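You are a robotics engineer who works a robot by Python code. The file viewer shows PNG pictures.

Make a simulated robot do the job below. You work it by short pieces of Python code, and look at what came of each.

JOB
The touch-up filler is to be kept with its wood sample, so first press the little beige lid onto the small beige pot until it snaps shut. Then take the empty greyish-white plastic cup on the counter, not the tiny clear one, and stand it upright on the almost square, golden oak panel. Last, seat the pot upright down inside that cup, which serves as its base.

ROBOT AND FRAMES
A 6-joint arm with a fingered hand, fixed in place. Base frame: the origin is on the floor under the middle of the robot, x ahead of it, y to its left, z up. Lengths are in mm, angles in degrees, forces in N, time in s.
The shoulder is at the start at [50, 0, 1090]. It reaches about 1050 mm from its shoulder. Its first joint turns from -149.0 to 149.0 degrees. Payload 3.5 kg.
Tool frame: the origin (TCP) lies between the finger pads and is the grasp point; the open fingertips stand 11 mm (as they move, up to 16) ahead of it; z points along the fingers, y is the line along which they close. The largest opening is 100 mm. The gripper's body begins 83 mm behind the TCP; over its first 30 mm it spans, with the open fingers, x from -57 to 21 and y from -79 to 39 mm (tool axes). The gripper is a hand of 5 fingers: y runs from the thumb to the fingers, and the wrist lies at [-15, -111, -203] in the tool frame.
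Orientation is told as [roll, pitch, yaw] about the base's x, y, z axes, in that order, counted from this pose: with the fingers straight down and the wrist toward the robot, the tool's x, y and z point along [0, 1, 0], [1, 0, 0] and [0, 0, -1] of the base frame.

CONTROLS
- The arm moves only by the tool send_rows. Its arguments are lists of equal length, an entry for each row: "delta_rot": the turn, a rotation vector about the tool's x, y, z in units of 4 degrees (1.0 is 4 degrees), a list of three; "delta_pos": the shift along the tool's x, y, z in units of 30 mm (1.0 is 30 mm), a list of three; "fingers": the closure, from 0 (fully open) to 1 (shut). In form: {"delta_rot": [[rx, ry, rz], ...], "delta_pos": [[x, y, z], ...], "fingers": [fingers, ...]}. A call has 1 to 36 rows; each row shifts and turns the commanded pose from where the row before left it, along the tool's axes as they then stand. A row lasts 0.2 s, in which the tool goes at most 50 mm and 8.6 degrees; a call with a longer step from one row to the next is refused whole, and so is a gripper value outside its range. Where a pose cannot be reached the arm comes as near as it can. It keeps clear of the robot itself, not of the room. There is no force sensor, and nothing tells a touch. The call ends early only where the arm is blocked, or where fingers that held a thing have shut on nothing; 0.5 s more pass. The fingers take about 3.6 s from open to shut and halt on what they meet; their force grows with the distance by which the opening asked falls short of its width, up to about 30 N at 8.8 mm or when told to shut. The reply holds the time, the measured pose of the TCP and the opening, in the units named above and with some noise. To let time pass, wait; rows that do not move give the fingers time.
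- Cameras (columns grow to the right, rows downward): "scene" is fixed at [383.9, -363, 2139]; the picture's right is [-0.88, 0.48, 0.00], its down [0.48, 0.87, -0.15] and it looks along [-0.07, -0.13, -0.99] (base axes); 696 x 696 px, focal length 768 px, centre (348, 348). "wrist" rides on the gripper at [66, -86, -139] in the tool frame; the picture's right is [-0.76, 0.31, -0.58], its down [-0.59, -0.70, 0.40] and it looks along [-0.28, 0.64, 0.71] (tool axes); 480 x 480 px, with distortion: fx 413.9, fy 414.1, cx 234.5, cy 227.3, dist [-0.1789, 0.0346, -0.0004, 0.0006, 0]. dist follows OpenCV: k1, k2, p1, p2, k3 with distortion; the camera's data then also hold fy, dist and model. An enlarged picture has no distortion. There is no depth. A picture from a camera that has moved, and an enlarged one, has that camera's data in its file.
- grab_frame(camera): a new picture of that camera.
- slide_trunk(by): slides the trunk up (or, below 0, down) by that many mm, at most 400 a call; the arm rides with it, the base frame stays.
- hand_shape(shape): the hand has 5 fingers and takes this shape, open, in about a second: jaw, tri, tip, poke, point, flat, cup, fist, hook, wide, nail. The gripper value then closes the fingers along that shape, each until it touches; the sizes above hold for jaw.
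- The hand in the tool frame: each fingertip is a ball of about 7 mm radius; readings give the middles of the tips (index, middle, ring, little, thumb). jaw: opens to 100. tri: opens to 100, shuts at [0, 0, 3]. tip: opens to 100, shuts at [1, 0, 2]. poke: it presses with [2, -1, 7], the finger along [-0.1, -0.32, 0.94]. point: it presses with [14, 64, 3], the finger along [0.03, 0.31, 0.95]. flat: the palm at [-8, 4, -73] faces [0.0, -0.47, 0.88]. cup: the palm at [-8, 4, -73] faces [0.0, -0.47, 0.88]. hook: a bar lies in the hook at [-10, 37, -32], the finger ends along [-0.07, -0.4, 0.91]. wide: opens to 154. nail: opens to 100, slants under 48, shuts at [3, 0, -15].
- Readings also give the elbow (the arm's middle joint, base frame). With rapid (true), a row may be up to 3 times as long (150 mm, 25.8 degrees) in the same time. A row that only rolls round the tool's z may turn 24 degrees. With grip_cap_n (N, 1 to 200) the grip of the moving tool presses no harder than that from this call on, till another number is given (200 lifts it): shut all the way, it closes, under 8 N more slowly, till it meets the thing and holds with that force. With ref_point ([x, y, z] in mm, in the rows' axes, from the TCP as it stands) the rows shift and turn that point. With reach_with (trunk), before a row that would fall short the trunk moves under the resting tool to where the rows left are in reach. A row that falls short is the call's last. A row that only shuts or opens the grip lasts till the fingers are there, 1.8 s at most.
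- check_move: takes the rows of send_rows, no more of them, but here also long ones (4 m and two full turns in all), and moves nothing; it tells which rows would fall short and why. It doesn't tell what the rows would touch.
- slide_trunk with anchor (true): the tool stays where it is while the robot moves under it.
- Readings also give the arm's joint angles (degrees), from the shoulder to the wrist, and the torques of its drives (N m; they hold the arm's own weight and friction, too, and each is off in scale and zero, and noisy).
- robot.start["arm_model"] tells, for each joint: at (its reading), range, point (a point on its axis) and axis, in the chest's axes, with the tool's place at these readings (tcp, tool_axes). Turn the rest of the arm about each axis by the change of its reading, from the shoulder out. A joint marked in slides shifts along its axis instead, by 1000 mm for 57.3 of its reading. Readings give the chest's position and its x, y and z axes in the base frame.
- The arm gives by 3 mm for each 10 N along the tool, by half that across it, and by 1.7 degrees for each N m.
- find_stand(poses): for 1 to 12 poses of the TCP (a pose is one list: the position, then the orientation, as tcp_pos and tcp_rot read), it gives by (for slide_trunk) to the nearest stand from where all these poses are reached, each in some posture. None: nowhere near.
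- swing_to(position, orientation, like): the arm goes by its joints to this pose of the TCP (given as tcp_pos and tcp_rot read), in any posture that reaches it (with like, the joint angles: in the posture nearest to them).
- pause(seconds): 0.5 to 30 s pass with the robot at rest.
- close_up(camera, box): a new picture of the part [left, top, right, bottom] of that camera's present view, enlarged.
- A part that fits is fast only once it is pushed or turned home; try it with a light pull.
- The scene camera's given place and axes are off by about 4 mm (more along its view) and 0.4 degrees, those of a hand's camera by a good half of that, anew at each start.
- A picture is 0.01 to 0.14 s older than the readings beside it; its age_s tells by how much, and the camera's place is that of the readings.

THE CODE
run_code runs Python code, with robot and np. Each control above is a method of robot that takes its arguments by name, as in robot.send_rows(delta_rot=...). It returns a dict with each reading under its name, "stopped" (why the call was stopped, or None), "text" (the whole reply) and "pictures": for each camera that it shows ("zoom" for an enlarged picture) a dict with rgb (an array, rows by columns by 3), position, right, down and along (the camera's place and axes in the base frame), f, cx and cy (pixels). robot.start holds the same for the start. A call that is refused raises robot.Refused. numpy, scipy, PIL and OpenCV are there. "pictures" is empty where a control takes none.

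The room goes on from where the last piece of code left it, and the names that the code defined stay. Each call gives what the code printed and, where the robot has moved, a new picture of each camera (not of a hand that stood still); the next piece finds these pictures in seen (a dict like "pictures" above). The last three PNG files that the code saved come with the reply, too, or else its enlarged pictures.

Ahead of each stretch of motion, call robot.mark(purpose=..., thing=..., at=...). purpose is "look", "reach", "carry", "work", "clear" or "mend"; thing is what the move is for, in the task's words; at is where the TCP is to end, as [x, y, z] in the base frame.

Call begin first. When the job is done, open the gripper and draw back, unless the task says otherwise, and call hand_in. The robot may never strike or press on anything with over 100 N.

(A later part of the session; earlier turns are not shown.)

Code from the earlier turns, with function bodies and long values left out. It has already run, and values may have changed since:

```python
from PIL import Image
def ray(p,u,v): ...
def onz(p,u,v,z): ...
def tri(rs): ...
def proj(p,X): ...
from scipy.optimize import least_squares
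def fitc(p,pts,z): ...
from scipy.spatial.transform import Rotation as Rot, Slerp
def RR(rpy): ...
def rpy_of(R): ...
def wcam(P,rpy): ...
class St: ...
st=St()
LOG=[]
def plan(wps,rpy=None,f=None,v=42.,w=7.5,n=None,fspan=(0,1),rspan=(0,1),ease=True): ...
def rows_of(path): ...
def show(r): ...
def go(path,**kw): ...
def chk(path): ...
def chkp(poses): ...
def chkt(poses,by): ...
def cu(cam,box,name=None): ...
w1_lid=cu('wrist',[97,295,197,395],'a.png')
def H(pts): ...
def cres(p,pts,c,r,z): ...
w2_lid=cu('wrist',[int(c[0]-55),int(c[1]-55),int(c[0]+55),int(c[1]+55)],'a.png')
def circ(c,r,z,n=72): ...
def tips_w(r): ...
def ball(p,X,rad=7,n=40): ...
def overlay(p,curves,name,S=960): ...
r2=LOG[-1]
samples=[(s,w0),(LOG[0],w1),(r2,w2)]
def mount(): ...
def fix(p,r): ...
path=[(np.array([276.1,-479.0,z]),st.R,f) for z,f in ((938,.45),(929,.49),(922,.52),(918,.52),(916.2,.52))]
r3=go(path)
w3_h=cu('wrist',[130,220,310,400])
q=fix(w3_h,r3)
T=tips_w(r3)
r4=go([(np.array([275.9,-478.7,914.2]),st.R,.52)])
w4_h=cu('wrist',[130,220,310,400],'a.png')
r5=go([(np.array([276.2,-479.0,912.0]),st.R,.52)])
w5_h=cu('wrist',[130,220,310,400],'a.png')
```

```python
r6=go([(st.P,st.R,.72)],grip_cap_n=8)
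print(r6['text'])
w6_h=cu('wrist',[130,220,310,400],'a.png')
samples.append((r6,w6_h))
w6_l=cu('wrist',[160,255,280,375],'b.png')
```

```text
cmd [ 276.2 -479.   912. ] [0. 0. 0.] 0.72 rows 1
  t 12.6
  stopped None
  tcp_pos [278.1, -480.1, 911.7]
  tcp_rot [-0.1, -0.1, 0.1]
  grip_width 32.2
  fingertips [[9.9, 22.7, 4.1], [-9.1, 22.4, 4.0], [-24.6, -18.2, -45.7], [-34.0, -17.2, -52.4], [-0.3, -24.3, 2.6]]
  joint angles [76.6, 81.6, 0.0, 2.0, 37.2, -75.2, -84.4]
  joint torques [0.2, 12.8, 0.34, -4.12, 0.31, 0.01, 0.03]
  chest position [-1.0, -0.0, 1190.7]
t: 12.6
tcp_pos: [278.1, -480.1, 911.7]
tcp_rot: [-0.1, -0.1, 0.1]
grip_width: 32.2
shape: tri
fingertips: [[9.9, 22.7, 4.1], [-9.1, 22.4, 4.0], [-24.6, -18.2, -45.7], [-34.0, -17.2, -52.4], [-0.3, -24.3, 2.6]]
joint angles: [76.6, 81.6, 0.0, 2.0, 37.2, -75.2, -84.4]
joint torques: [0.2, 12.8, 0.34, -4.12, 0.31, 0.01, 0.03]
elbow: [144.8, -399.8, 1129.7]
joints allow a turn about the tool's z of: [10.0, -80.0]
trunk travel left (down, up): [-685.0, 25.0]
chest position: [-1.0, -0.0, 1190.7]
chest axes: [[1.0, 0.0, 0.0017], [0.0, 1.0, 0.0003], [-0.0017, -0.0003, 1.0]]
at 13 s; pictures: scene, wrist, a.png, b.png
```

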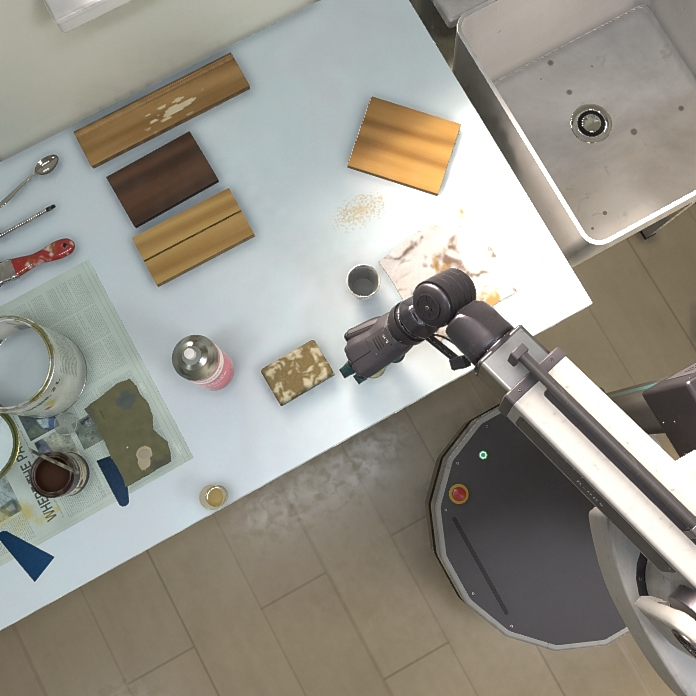

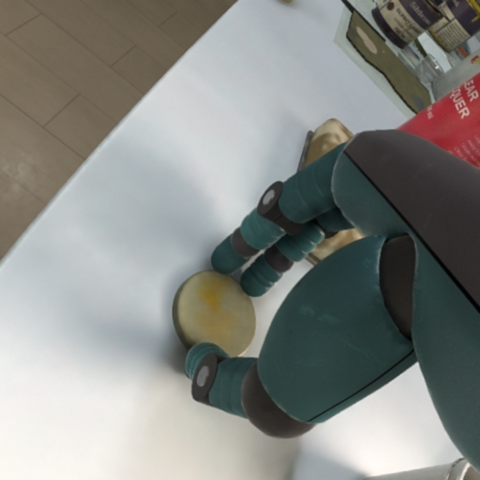

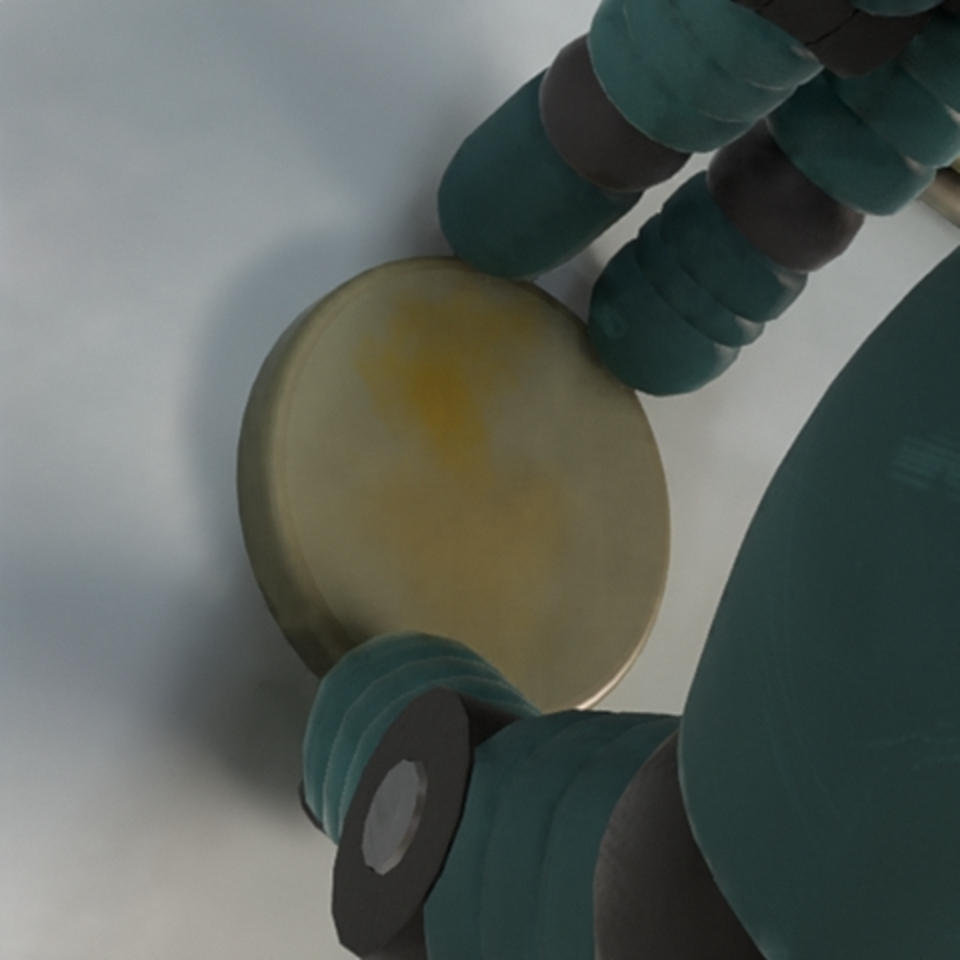

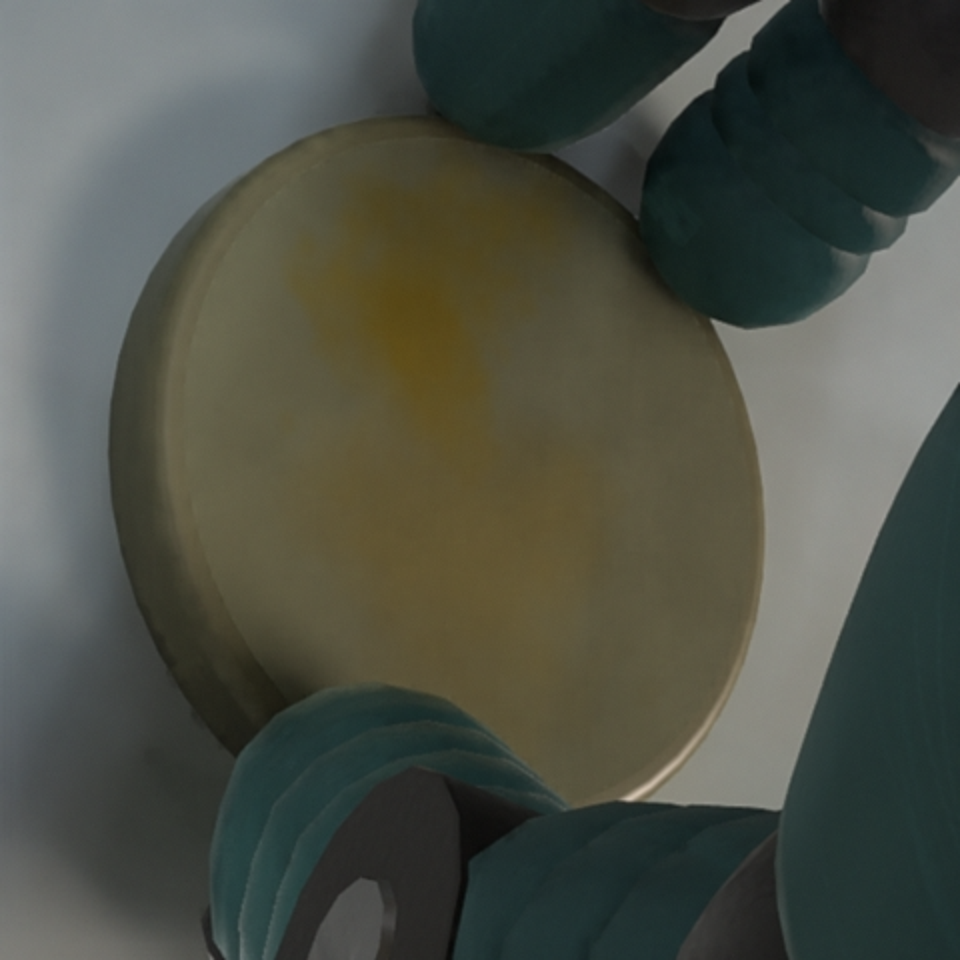

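```python
robot.mark(purpose='carry',thing='little beige lid',at=[589,-419,975])
r7=go([(np.array([276.2,-479.0,z]),st.R,.72) for z in (915,921,929,937)])
w7_h=cu('wrist',[130,220,310,400],'a.png')
samples.append((r7,w7_h))
w7_l=cu('wrist',[160,255,280,375],'b.png')
```

```text
cmd [ 276.2 -479.   937. ] [0. 0. 0.] 0.72 rows 4
  t 13.9
  stopped None
  tcp_pos [277.6, -479.4, 936.0]
  tcp_rot [-0.1, -0.1, 0.1]
  grip_width 28.6
  fingertips [[8.8, 20.5, 3.7], [-8.9, 19.0, 3.6], [-23.0, -18.2, -48.9], [-32.2, -17.1, -55.6], [0.5, -19.5, 1.8]]
  joint angles [76.6, 84.3, 0.0, 1.7, 36.8, -77.3, -82.7]
  joint torques [0.35, 14.22, 0.34, -3.44, 0.74, 0.04, 0.0]
  chest position [-0.8, -0.2, 1190.6]
at 14 s; pictures: scene, wrist, a.png, b.png
```

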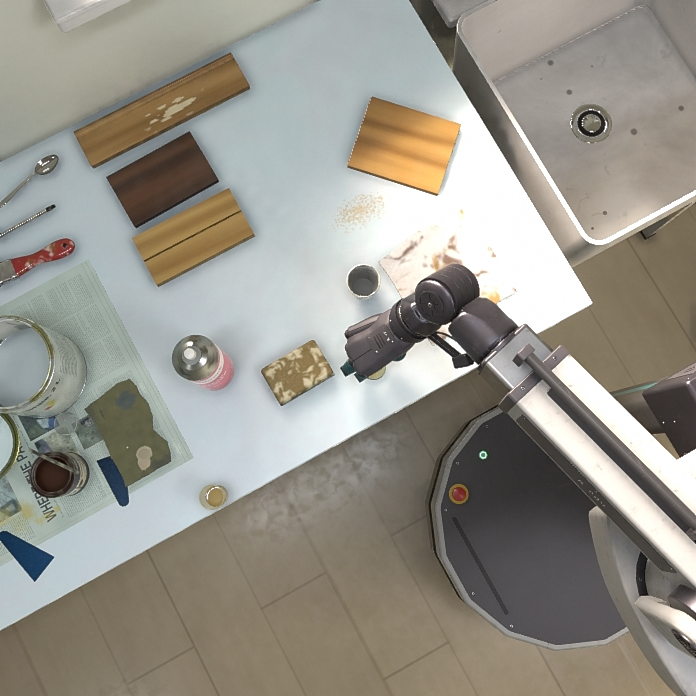

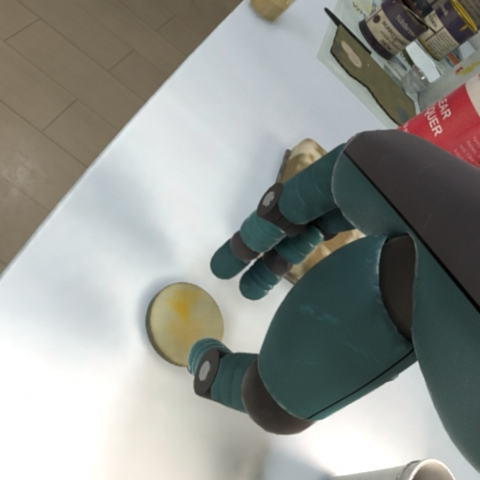

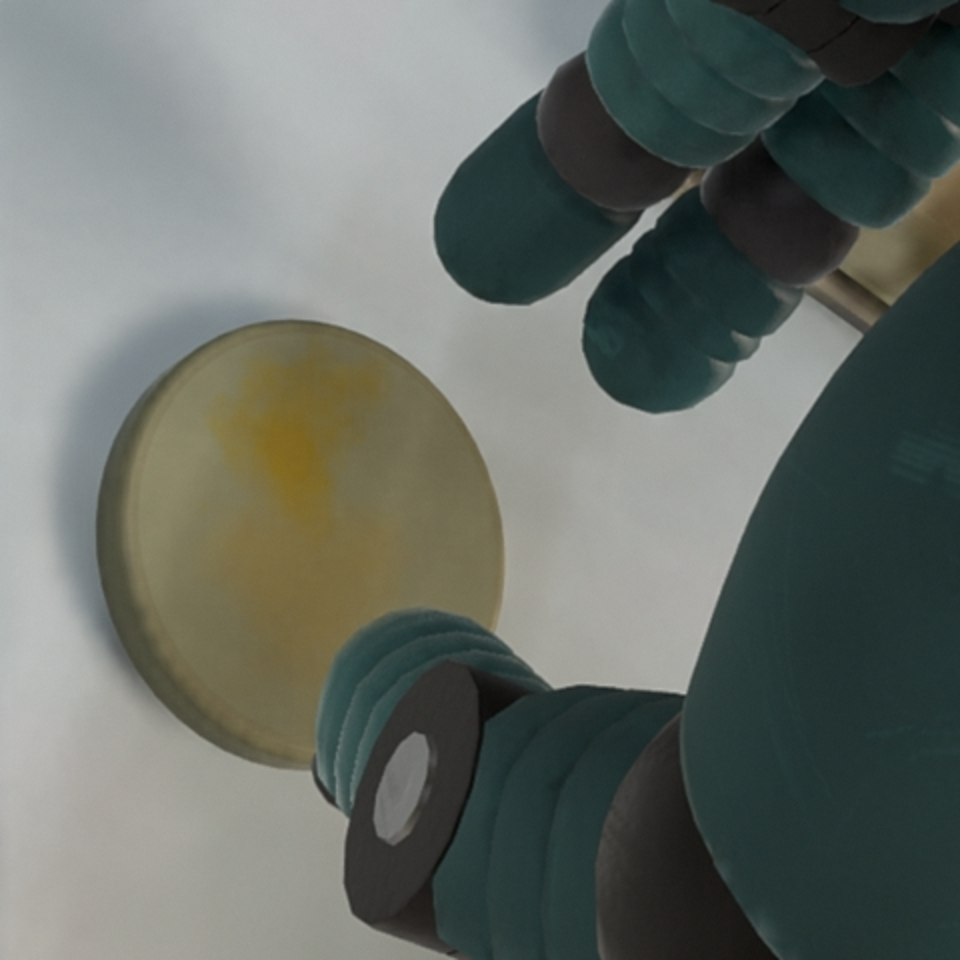

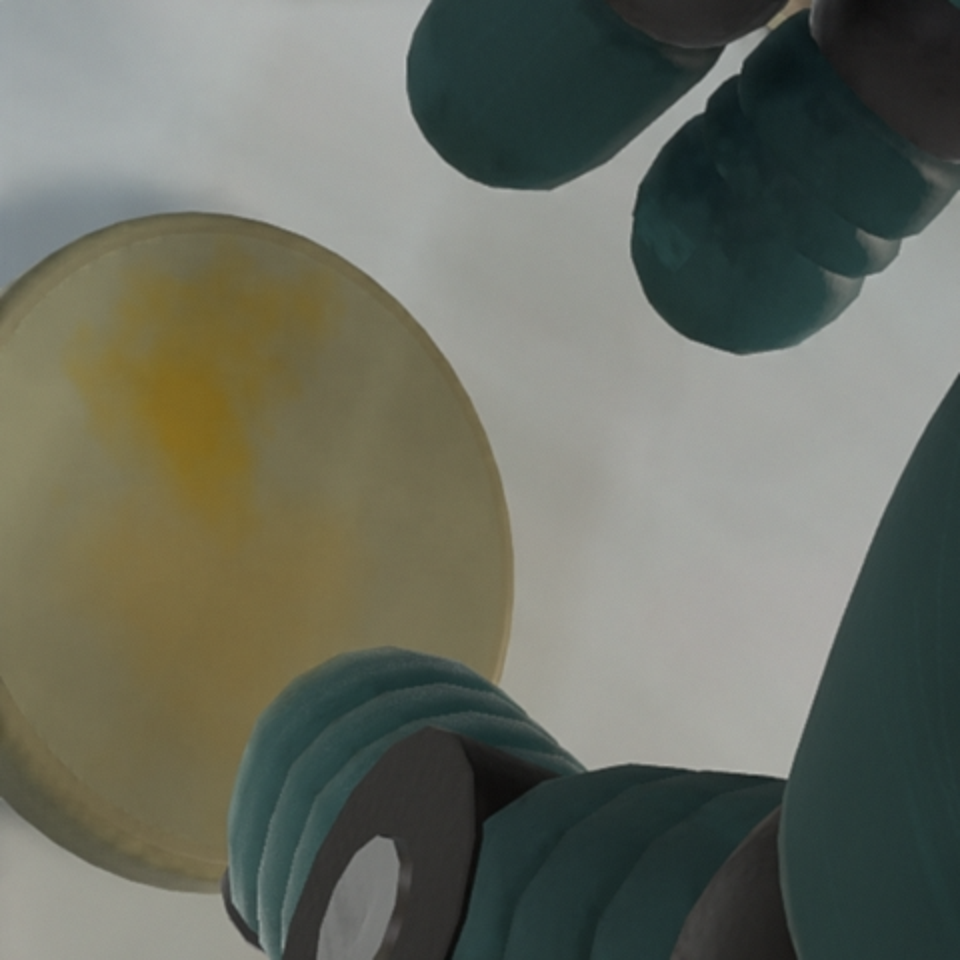

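```python
robot.mark(purpose='mend',thing='little beige lid',at=[277,-481,900])
r=robot.hand_shape(shape='nail');show(r)
path=[(np.array([276.2,-479.0-0.15*i,937-1.5*i]),st.R,0.52*i/8) for i in range(1,9)]
r8=go(path+[path[-1]],grip_cap_n=10)
w8_h=cu('wrist',[130,220,310,400],'a.png')
samples.append((r8,w8_h))
```

```text
t 15.1
  stopped None
  tcp_pos [277.6, -479.5, 935.8]
  tcp_rot [-0.1, -0.1, 0.1]
  grip_width 100.1
  fingertips [[1.0, 54.5, -0.7], [-8.4, -9.0, -28.3], [-23.9, -15.4, -41.9], [-33.1, -15.5, -48.4], [-0.4, -56.7, 3.2]]
  joint angles [76.6, 84.2, 0.0, 1.7, 36.9, -77.3, -82.7]
  joint torques [-0.09, 14.45, 0.02, -3.58, 0.67, 0.06, 0.03]
  chest position [-0.8, -0.2, 1190.6]
cmd [ 276.2 -480.2  925. ] [0. 0. 0.] 0.52 rows 9
  t 17.4
  stopped None
  tcp_pos [277.5, -480.8, 924.1]
  tcp_rot [-0.1, -0.1, 0.1]
  grip_width 50.1
  fingertips [[1.0, 30.7, -12.9], [-9.1, -11.9, -31.4], [-23.1, -17.3, -40.4], [-33.1, -15.5, -48.4], [-0.4, -31.7, -10.6]]
  joint angles [76.6, 82.9, 0.0, 1.9, 37.1, -76.3, -83.6]
  joint torques [0.17, 14.55, 0.51, -4.36, 0.65, 0.05, 0.05]
  chest position [-0.8, -0.2, 1190.6]
at 17 s; pictures: scene, wrist, a.png
```

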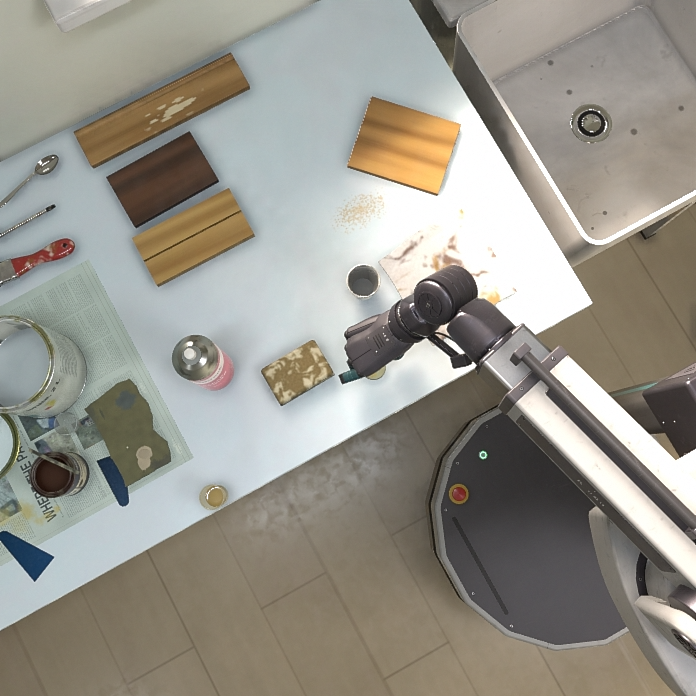

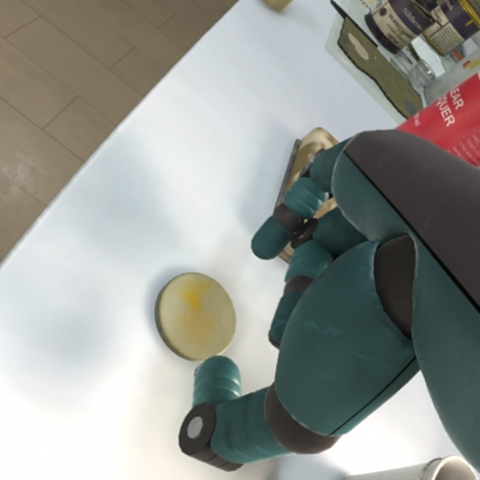

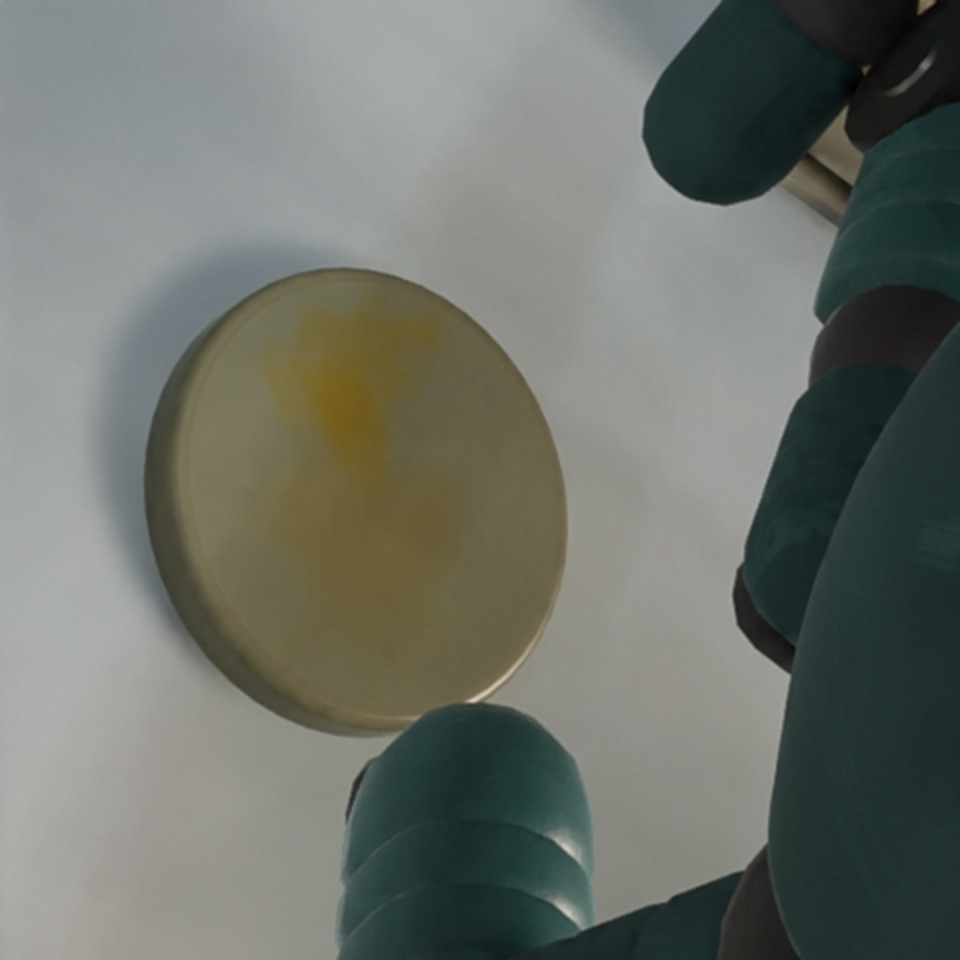

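```python
def bright(p,name,g=0.55):
    im=(255*(p['rgb']/255.)**g).astype(np.uint8);Image.fromarray(im).resize((960,960),Image.BICUBIC).save(name)
a=cu('wrist',[165,345,285,465]);bright(a,'a.png')
b=cu('wrist',[235,165,345,275]);bright(b,'b.png')
c=cu('wrist',[245,275,325,355]);bright(c,'c.png')
w8_th,w8_ix,w8_mi=a,b,c
camT_,camR=mount();print(camT_)
print(r8['text'])
```

```text
[[  65.41  -84.99 -137.81]
 [  65.01  -87.04 -139.17]
 [  66.91  -84.34 -138.26]
 [  64.41  -83.55 -137.96]
 [  64.61  -85.94 -139.96]
 [  66.5   -84.94 -140.06]
 [  65.31  -85.24 -139.06]
 [  64.81  -85.44 -138.66]
 [  64.81  -85.14 -139.76]] [[-0.04 -0.02  0.01]
 [-0.04  0.05 -0.02]
 [ 0.05 -0.03 -0.08]
 [ 0.03 -0.04  0.04]
 [ 0.06 -0.02  0.01]
 [ 0.01 -0.03 -0.03]
 [-0.1   0.02  0.  ]
 [ 0.03  0.06  0.02]
 [ 0.01  0.01  0.06]]
[  65.31  -85.18 -138.97]
t: 17.4
tcp_pos: [277.5, -480.8, 924.1]
tcp_rot: [-0.1, -0.1, 0.1]
grip_width: 50.1
shape: nail
fingertips: [[1.0, 30.7, -12.9], [-9.1, -11.9, -31.4], [-23.1, -17.3, -40.4], [-33.1, -15.5, -48.4], [-0.4, -31.7, -10.6]]
joint angles: [76.6, 82.9, 0.0, 1.9, 37.1, -76.3, -83.6]
joint torques: [0.17, 14.55, 0.51, -4.36, 0.65, 0.05, 0.05]
elbow: [142.3, -399.5, 1138.4]
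joints allow a turn about the tool's z of: [10.0, -70.0]
trunk travel left (down, up): [-685.0, 25.0]
chest position: [-0.8, -0.2, 1190.6]
chest axes: [[1.0, 0.0, 0.0016], [0.0, 1.0, 0.0004], [-0.0016, -0.0004, 1.0]]
at 17 s; pictures: a.png, b.png, c.png
```

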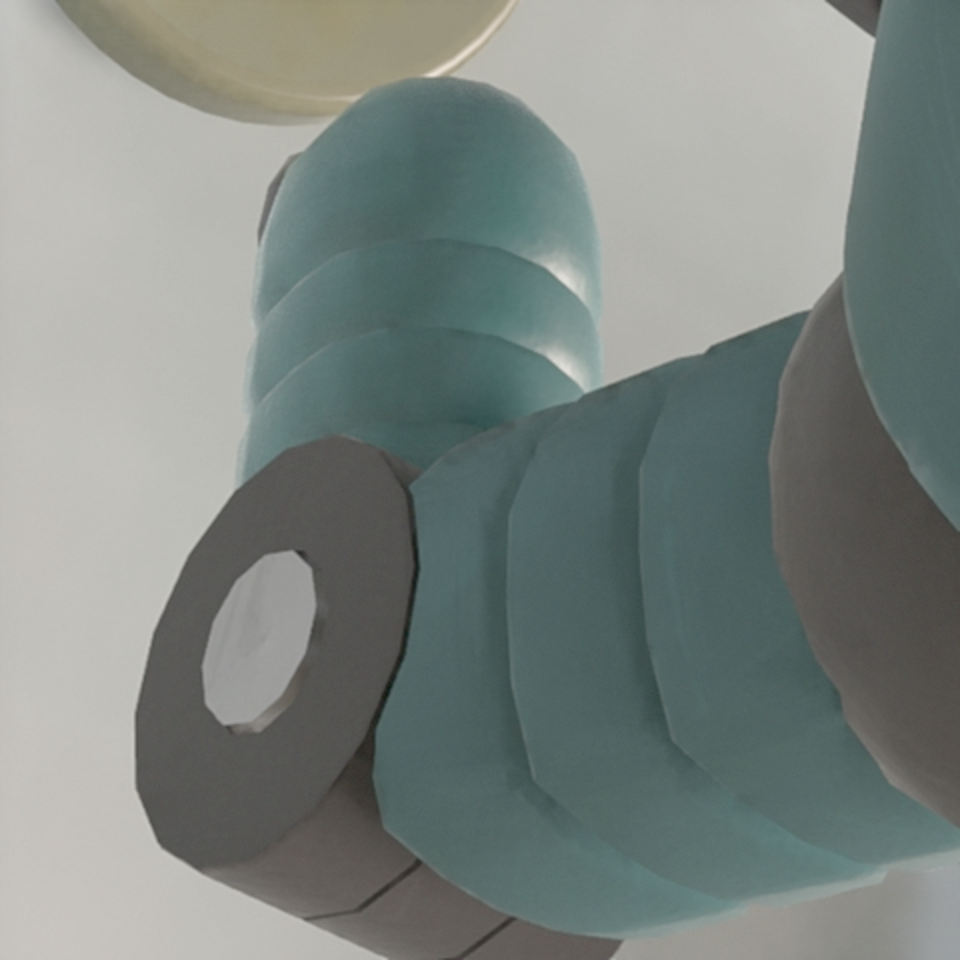

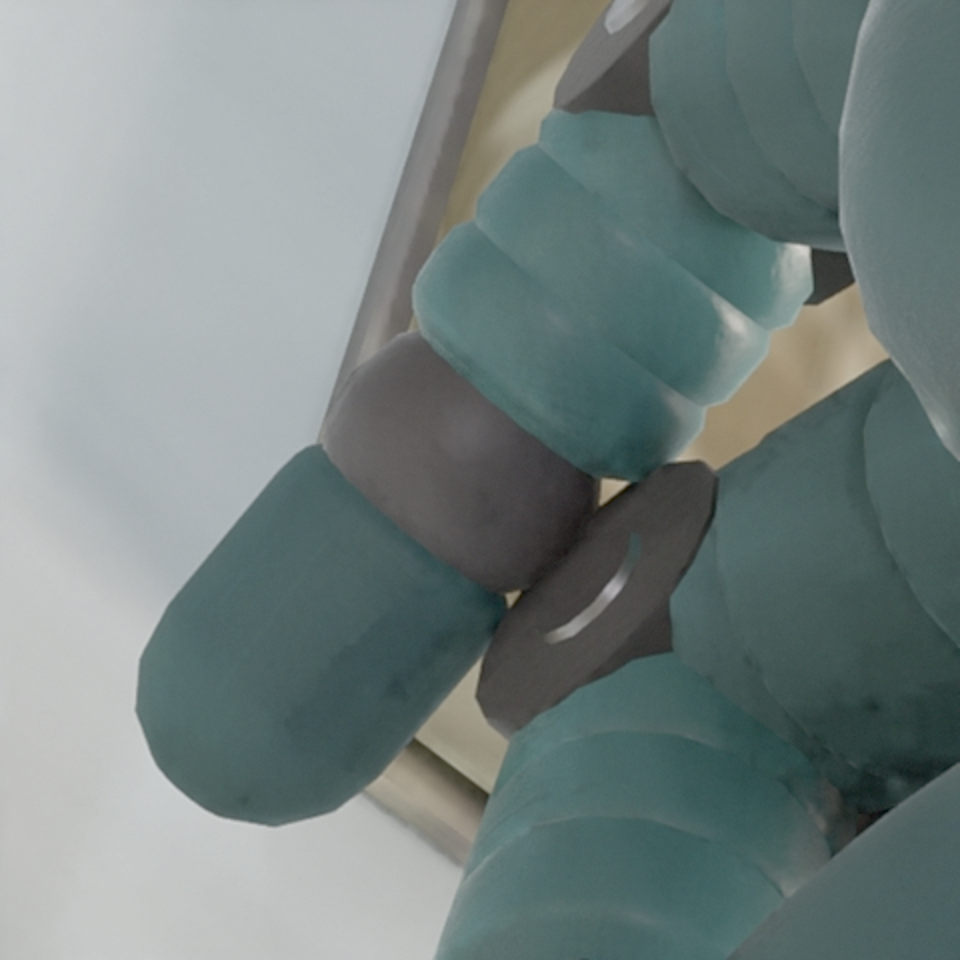

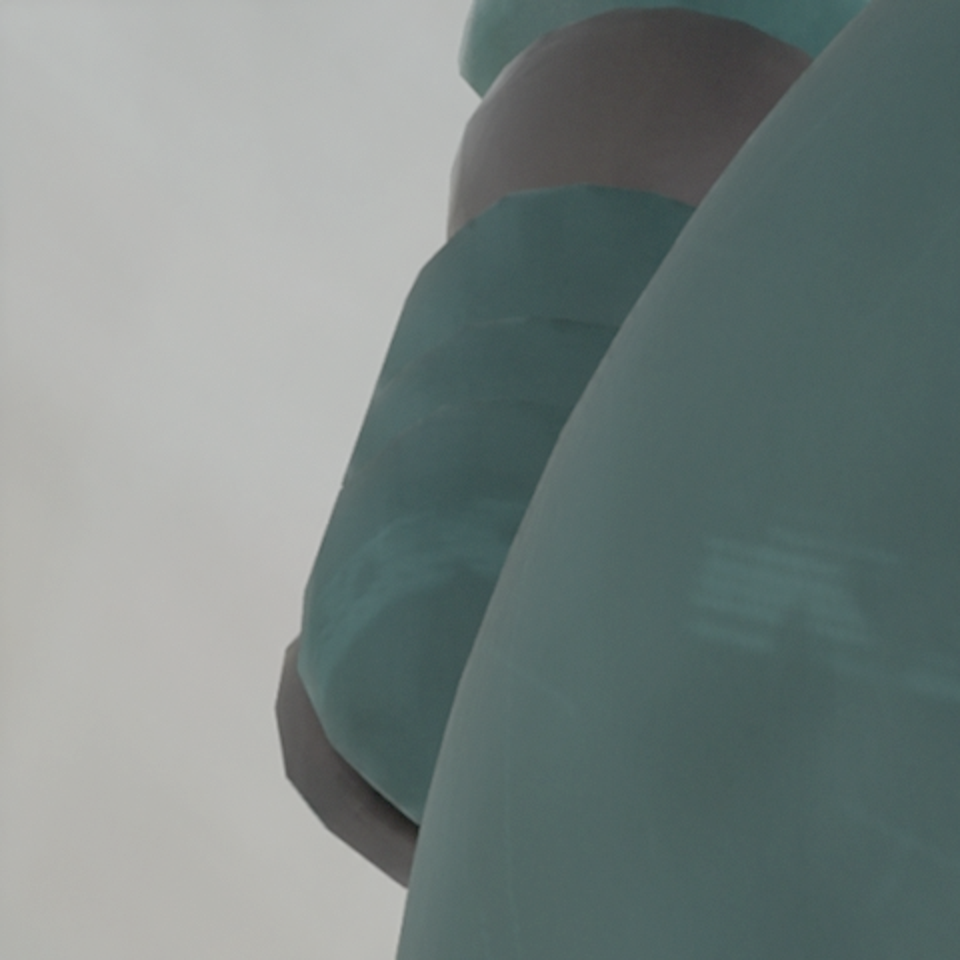

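```python
from scipy import ndimage as ndi
camT=np.array([65.3,-85.2,-139.0])
def toolcam(p):
    q=dict(p);q['position']=camT.copy();q['right'],q['down'],q['along']=camR.T;return q
def lid_edges(p):
    im=ndi.gaussian_filter(p['rgb'].astype(float),(0.8,0.8,0))
    yv=(im[...,0]-im[...,2])/(im.sum(2)/3+5)
    m=ndi.binary_opening(yv>0.09,iterations=2);lab,n=ndi.label(m)
    sz=ndi.sum(m,lab,range(1,n+1));m=ndi.binary_fill_holes(lab==1+np.argmax(sz))
    cy,cx=ndi.center_of_mass(m);B=im[...,2];pts=[]
    for a in np.linspace(0,2*np.pi,120,endpoint=False):
        t=np.arange(0,330,0.25);xs=cx+t*np.cos(a);ys=cy+t*np.sin(a)
        ins=ndi.map_coordinates(m.astype(float),[ys,xs],order=0);k=np.nonzero(ins)[0].max()
        v=ndi.map_coordinates(B,[ys,xs],order=1);g=np.gradient(v);j=k-20+np.argmax(g[k-20:k+50])
        o=[ndi.map_coordinates(im[...,c],[[ys[j+12]],[xs[j+12]]],order=1)[0] for c in range(3)]
        i_=[ndi.map_coordinates(im[...,c],[[ys[j-10]],[xs[j-10]]],order=1)[0] for c in range(3)]
        if g[j]>1.0 and o[0]>0.8*o[1] and i_[0]>0.85*i_[1]: pts.append((xs[j]+.5,ys[j]+.5))
    return np.array(pts)
def sd_lid(O,D,c,R,h,tilt=(0,0),e=1.5):
    # c = centre of the lid's underside, tool frame (z down)
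    M=Rot.from_rotvec([tilt[0],tilt[1],0],degrees=True).as_matrix()
    t0=np.linalg.norm(c-O);t=t0+np.linspace(-28,28,700)
    X=((O-c)[None,None]+D[:,None,:]*t[None,:,None])@M
    rr=np.hypot(X[...,0],X[...,1]);zz=-X[...,2]
    ee=np.where(zz>h/2,e,0.4)
    a=rr-R+ee;b=np.abs(zz-h/2)-h/2+ee
    d=np.hypot(np.maximum(a,0),np.maximum(b,0))+np.minimum(np.maximum(a,b),0)-ee
    return d.min(1)
def rays(p,pts):
    q=toolcam(p);return q['position'],np.array([ray(q,u,v)[1] for u,v in pts])
views={'1':(w1_lid,LOG[0]),'2':(w2_lid,r2),'3':(w3_h,r3),'4':(w4_h,r4),'5':(w5_h,r5),'6':(w6_l,r6),'7':(w7_h,r7),'8':(w8_h,r8)}
for k,(p,r) in views.items():
    pts=lid_edges(p);O,D=rays(p,pts)
    o=least_squares(lambda x:sd_lid(O,D,x[:3],20.0,x[3]),[0,0,r['tcp_pos'][2]-902,6],loss='soft_l1',f_scale=0.1,diff_step=None)
    W=np.array(r['tcp_pos'])+RR(r['tcp_rot'])@o.x[:3]
    print(k,len(pts),o.x,'world',W,'res',np.median(np.abs(o.fun)).round(3))
```

```text
1 119 [-0.86 -1.21 79.17  5.35] world [ 277.43 -481.    904.93] res 0.02
2 118 [ 0.21  0.93 38.68  5.31] world [ 276.5  -481.25  905.72] res 0.021
3 120 [-0.89 -0.45 10.26  5.29] world [ 277.47 -480.8   905.04] res 0.03
4 120 [-1.26 -0.1   8.91  5.21] world [ 277.42 -480.67  904.49] res 0.028
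5 120 [-1.18 -0.49  7.61  5.25] world [ 277.33 -480.99  904.29] res 0.029
6 88 [-0.03 -2.7   6.37  4.8 ] world [ 275.41 -480.15  905.33] res 0.025
7 107 [ 2.02 -2.07 28.97  4.27] world [ 275.58 -477.44  907.02] res 0.058
8 115 [ 2.67 -0.63 19.93  5.48] world [ 276.9  -478.16  904.17] res 0.025
at 17 s; pictures: none, as the robot has not moved
```

```python
robot.mark(purpose='mend',thing='little beige lid',at=[278.5,-478,899])
path=[(np.array(p,float),st.R,.52) for p in ([276.8,-478.7,919],[277.3,-477.3,910],[277.3,-477.3,904],[277.3,-477.3,901],[277.3,-477.3,899.3])]
r9=go(path)
w9_h=cu('wrist',[150,205,340,395],'a.png')
def fitlid(p,z0=0,R=20.0,h=5.3,tilt=False):
    pts=lid_edges(p);O,D=rays(p,pts)
    if tilt: o=least_squares(lambda x:sd_lid(O,D,x[:3],R,h,x[3:]),[0,0,z0,0.1,0.1],loss='cauchy',f_scale=0.08)
    else: o=least_squares(lambda x:sd_lid(O,D,x[:3],R,h),[0,0,z0],loss='cauchy',f_scale=0.08)
    print(len(pts),o.x,'res',np.median(np.abs(o.fun)).round(3));return o.x
fitlid(w9_h,-5)
```

```text
cmd [ 277.3 -477.3  899.3] [0. 0. 0.] 0.52 rows 5
  t 18.7
  stopped None
  tcp_pos [278.5, -476.3, 898.7]
  tcp_rot [-0.1, -0.1, 0.1]
  grip_width 47.8
  fingertips [[0.3, 31.2, -14.2], [-9.1, -11.9, -31.4], [-23.1, -17.3, -40.4], [-33.1, -15.5, -48.4], [1.1, -30.8, -12.8]]
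  joint angles [76.4, 79.9, 0.0, 2.0, 37.5, -73.8, -85.3]
  joint torques [0.14, 14.77, 0.36, -5.66, 0.64, 0.04, 0.0]
  chest position [-0.8, -0.3, 1190.6]
96 [-0.77 -1.77 -6.66] res 0.033
at 19 s; pictures: scene, wrist, a.png
```

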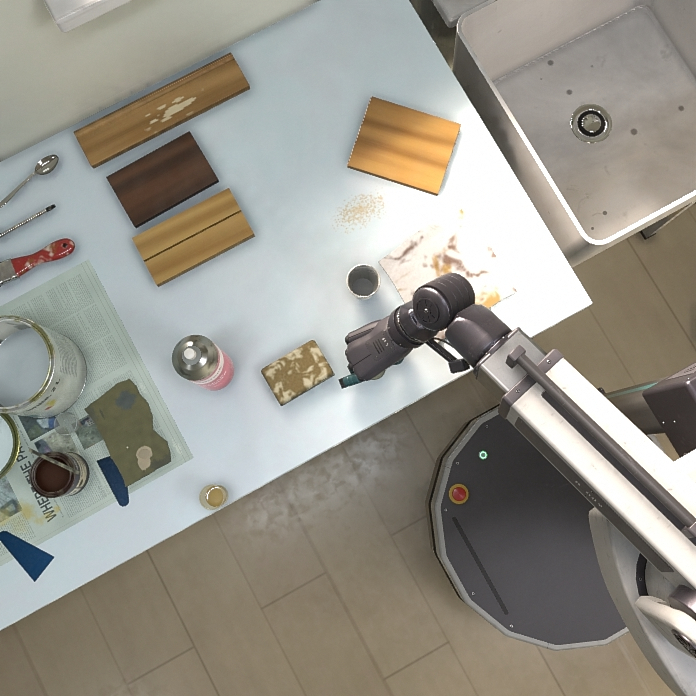

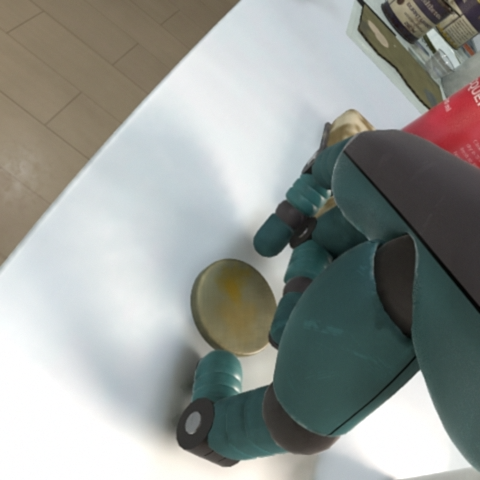

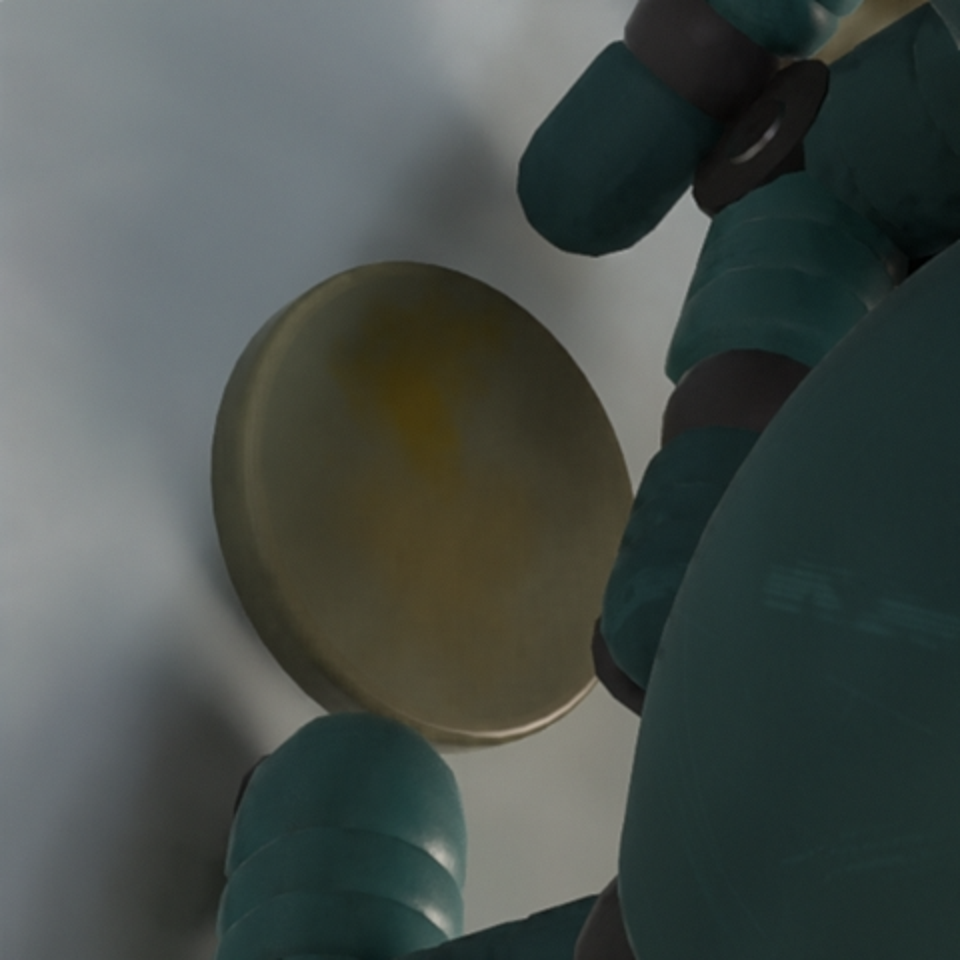

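```python
robot.mark(purpose='mend',thing='little beige lid',at=[278,-477,895.5])
r10=go([(np.array([277.0,-477.7,895.7]),st.R,.52)])
w10_h=cu('wrist',[150,205,340,395],'a.png')
fitlid(w10_h,-9)
```

```text
cmd [ 277.  -477.7  895.7] [0. 0. 0.] 0.52 rows 1
  t 19.2
  stopped None
  tcp_pos [279.2, -477.8, 894.7]
  tcp_rot [-0.1, -0.1, 0.1]
  grip_width 47.4
  fingertips [[0.3, 31.2, -14.2], [-9.1, -11.9, -31.4], [-23.1, -17.3, -40.4], [-33.1, -15.5, -48.4], [1.1, -30.8, -12.8]]
  joint angles [76.5, 79.7, 0.0, 2.0, 37.5, -73.6, -85.5]
  joint torques [-0.26, 12.82, 0.13, -4.99, 0.48, 0.04, 0.04]
  chest position [-1.0, -0.1, 1190.7]
98 [ 0.16 -1.46 -8.83] res 0.031
at 19 s; pictures: scene, wrist, a.png
```

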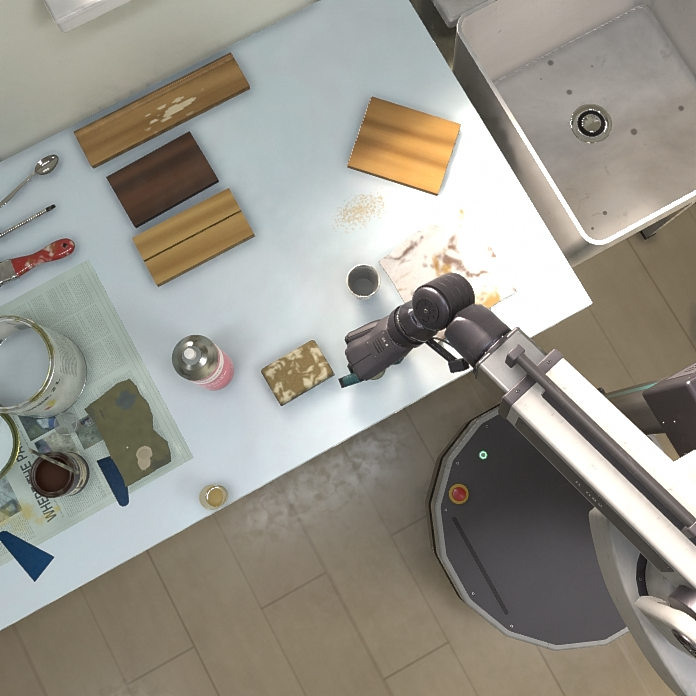

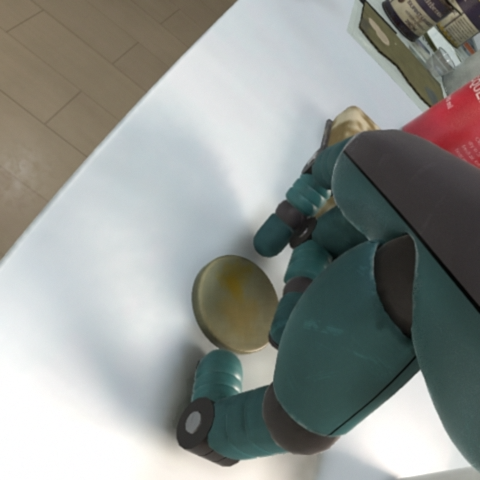

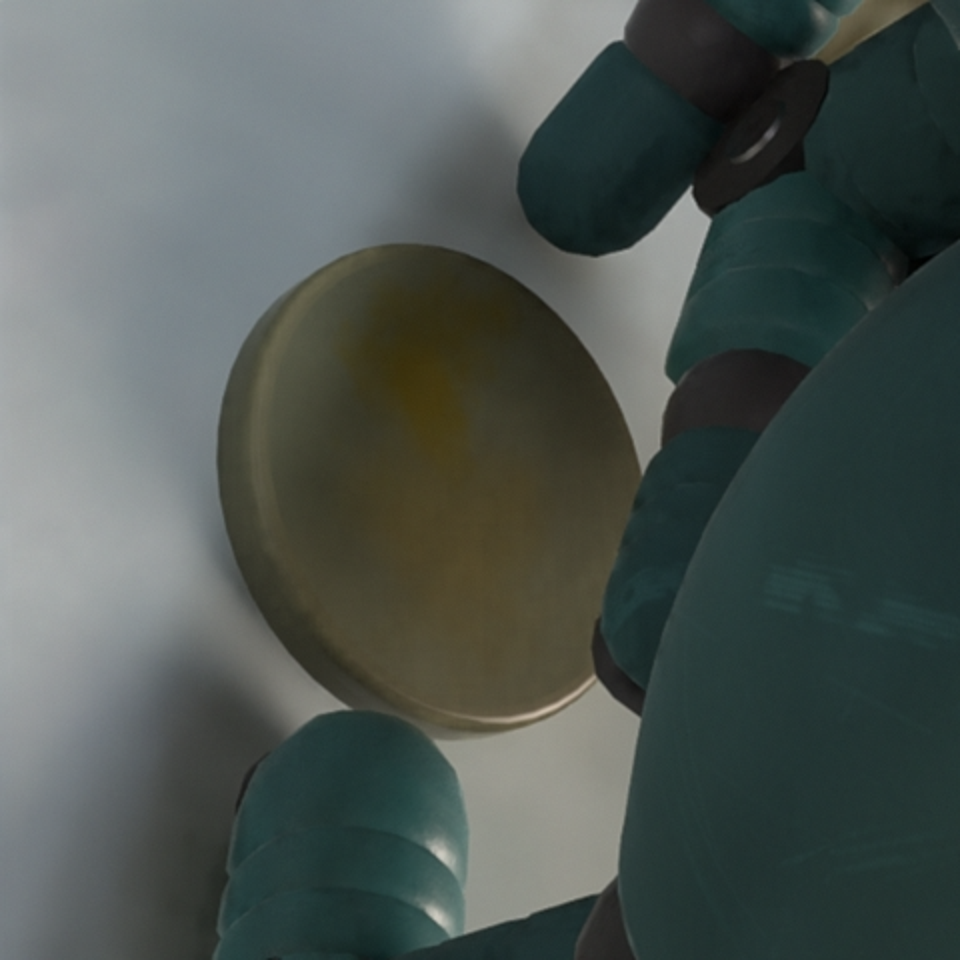

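```python
r11=go([(np.array([276.9,-477.5,894.1]),RR([0,2.2,0]),.52)])
w11_h=cu('wrist',[150,205,340,395],'a.png')
fitlid(w11_h,-9,tilt=True)
r12=go([(st.P,st.R,1.0)],grip_cap_n=5)
w12_h=cu('wrist',[150,205,340,395],'b.png')
fitlid(w12_h,-9,tilt=True)
```

```text
cmd [ 276.9 -477.5  894.1] [0.  2.2 0. ] 0.52 rows 1
  t 19.9
  stopped None
  tcp_pos [279.0, -477.7, 894.2]
  tcp_rot [-0.3, 1.8, -0.2]
  grip_width 47.8
  fingertips [[0.3, 31.2, -14.2], [-9.1, -11.9, -31.4], [-23.1, -17.3, -40.4], [-33.1, -15.5, -48.4], [1.1, -30.8, -12.8]]
  joint angles [75.7, 80.0, 0.0, 2.0, 35.5, -73.3, -84.1]
  joint torques [0.08, 11.21, 0.21, -5.84, -0.36, -0.36, 0.02]
  chest position [-0.9, -0.0, 1190.8]
100 [ 0.2  -1.74 -9.71 -1.69  0.37] res 0.026
cmd [ 276.9 -477.5  894.1] [0.  2.2 0. ] 1.0 rows 1
  t 21.4
  stopped None
  tcp_pos [277.5, -479.2, 894.4]
  tcp_rot [-0.3, 1.9, -0.2]
  grip_width 36.8
  fingertips [[1.7, 25.6, -15.3], [-9.1, -15.1, -39.6], [-23.4, -19.0, -46.6], [-31.9, -18.0, -57.0], [2.4, -23.3, -15.5]]
  joint angles [75.7, 80.0, 0.0, 2.0, 35.4, -73.3, -84.0]
  joint torques [-0.13, 12.48, 0.1, -5.34, 0.15, 0.07, -0.02]
  chest position [-1.0, -0.0, 1190.6]
87 [ -0.42  -0.31 -10.49  -1.47   0.29] res 0.024
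at 21 s; pictures: scene, wrist, a.png, b.png
```

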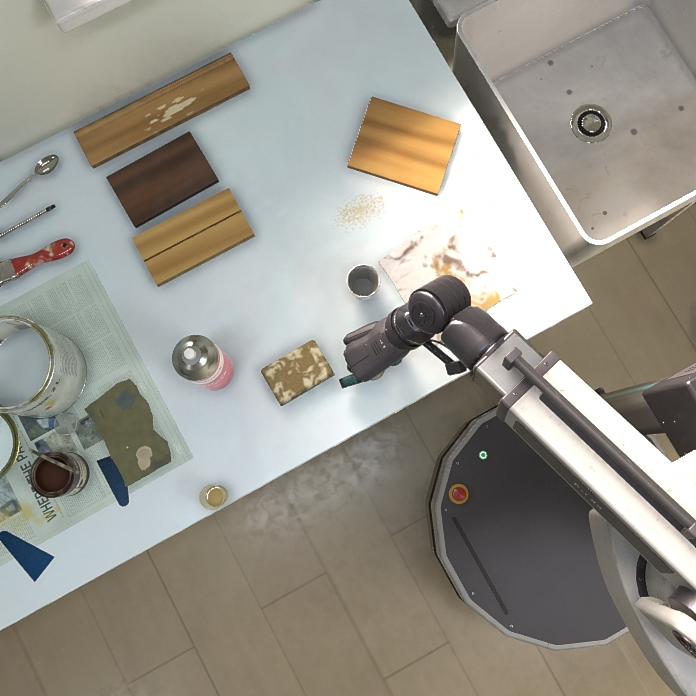

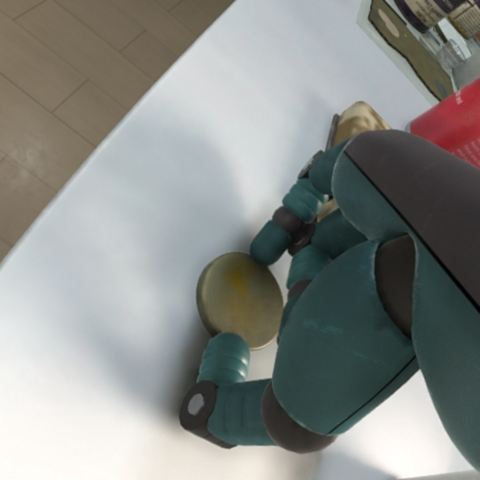

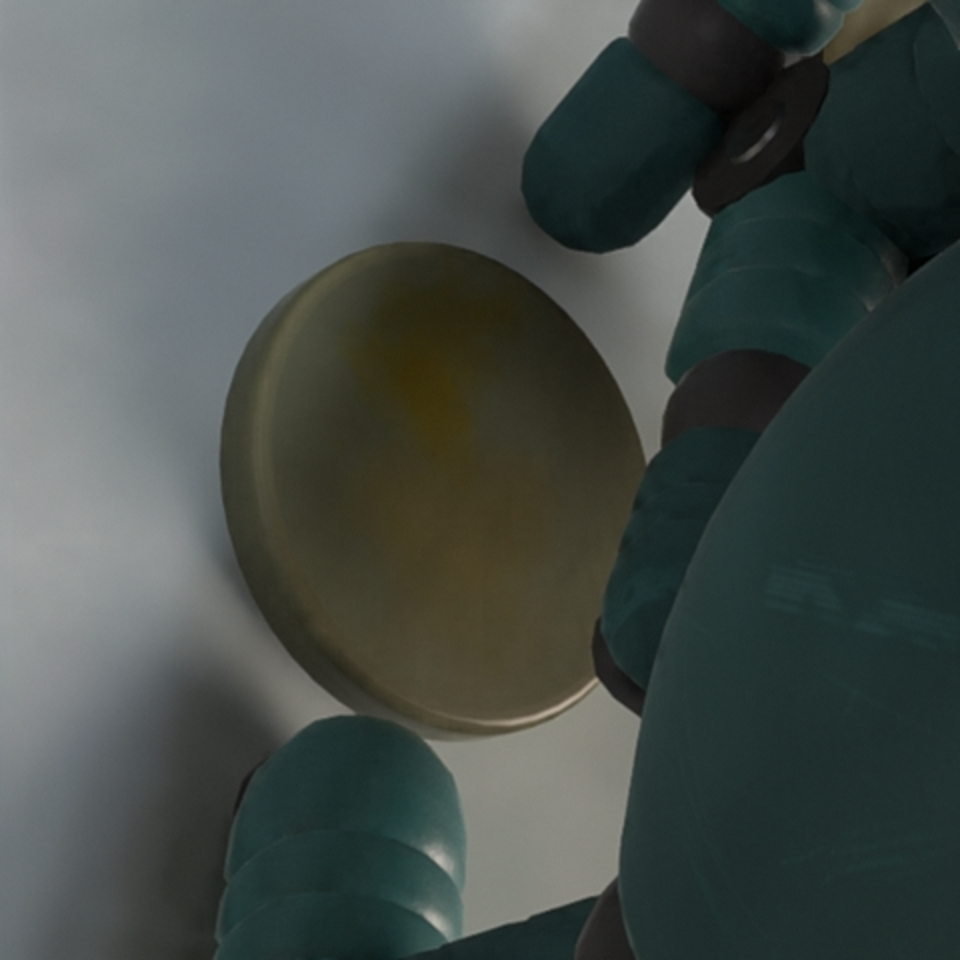

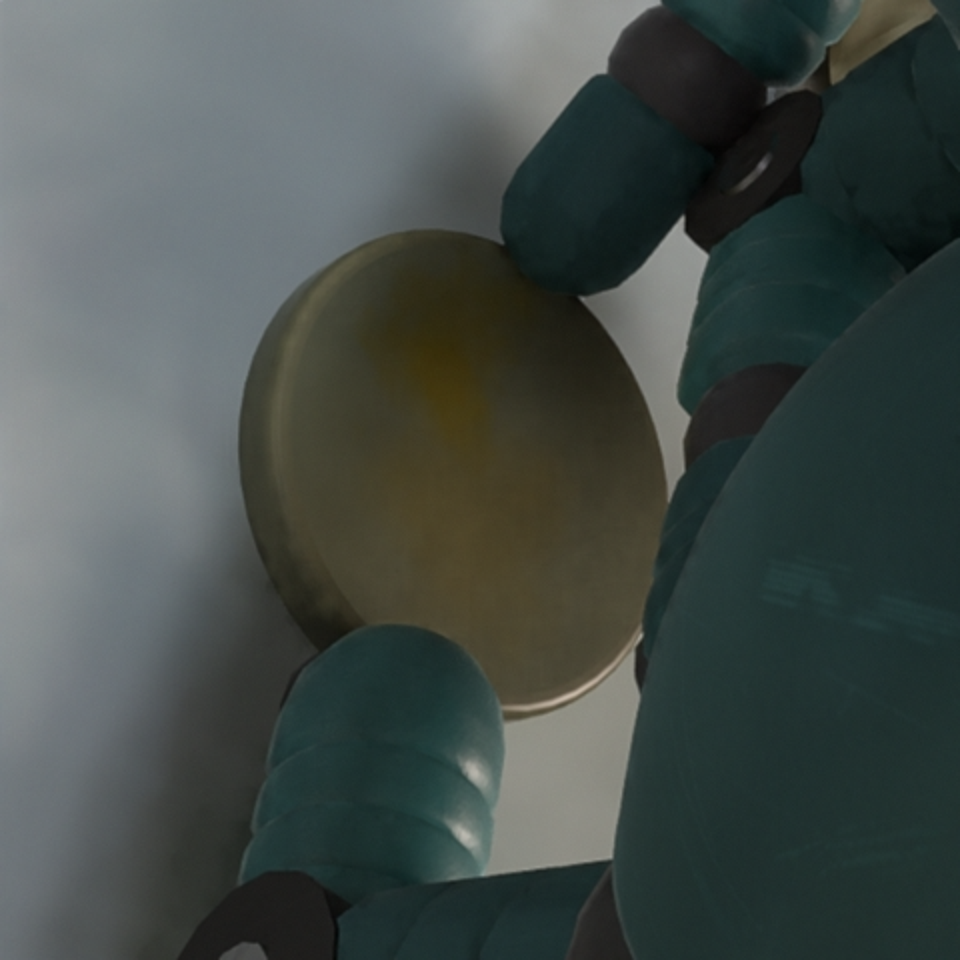

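```python
robot.mark(purpose='carry',thing='little beige lid',at=[589,-419,960])
r13=go([(np.array([276.9,-477.5,z]),st.R,1.0) for z in (898,906)])
w13_h=cu('wrist',[150,205,340,395],'a.png')
fitlid(w13_h,-9,tilt=True)
```

```text
cmd [ 276.9 -477.5  906. ] [0.  2.2 0. ] 1.0 rows 2
  t 22.4
  stopped None
  tcp_pos [277.7, -478.1, 905.2]
  tcp_rot [-0.2, 2.2, 0.0]
  grip_width 34.1
  fingertips [[2.6, 25.9, -14.5], [-8.0, -15.6, -45.8], [-23.3, -19.6, -52.9], [-31.8, -17.1, -59.9], [1.6, -23.6, -14.4]]
  joint angles [75.7, 81.2, 0.0, 1.9, 35.0, -74.3, -83.3]
  joint torques [0.33, 14.56, 0.5, -4.87, 0.7, -0.02, 0.05]
  chest position [-0.8, -0.2, 1190.6]
80 [-0.71  0.94 -8.71  3.41 -4.61] res 0.029
at 22 s; pictures: scene, wrist, a.png
```

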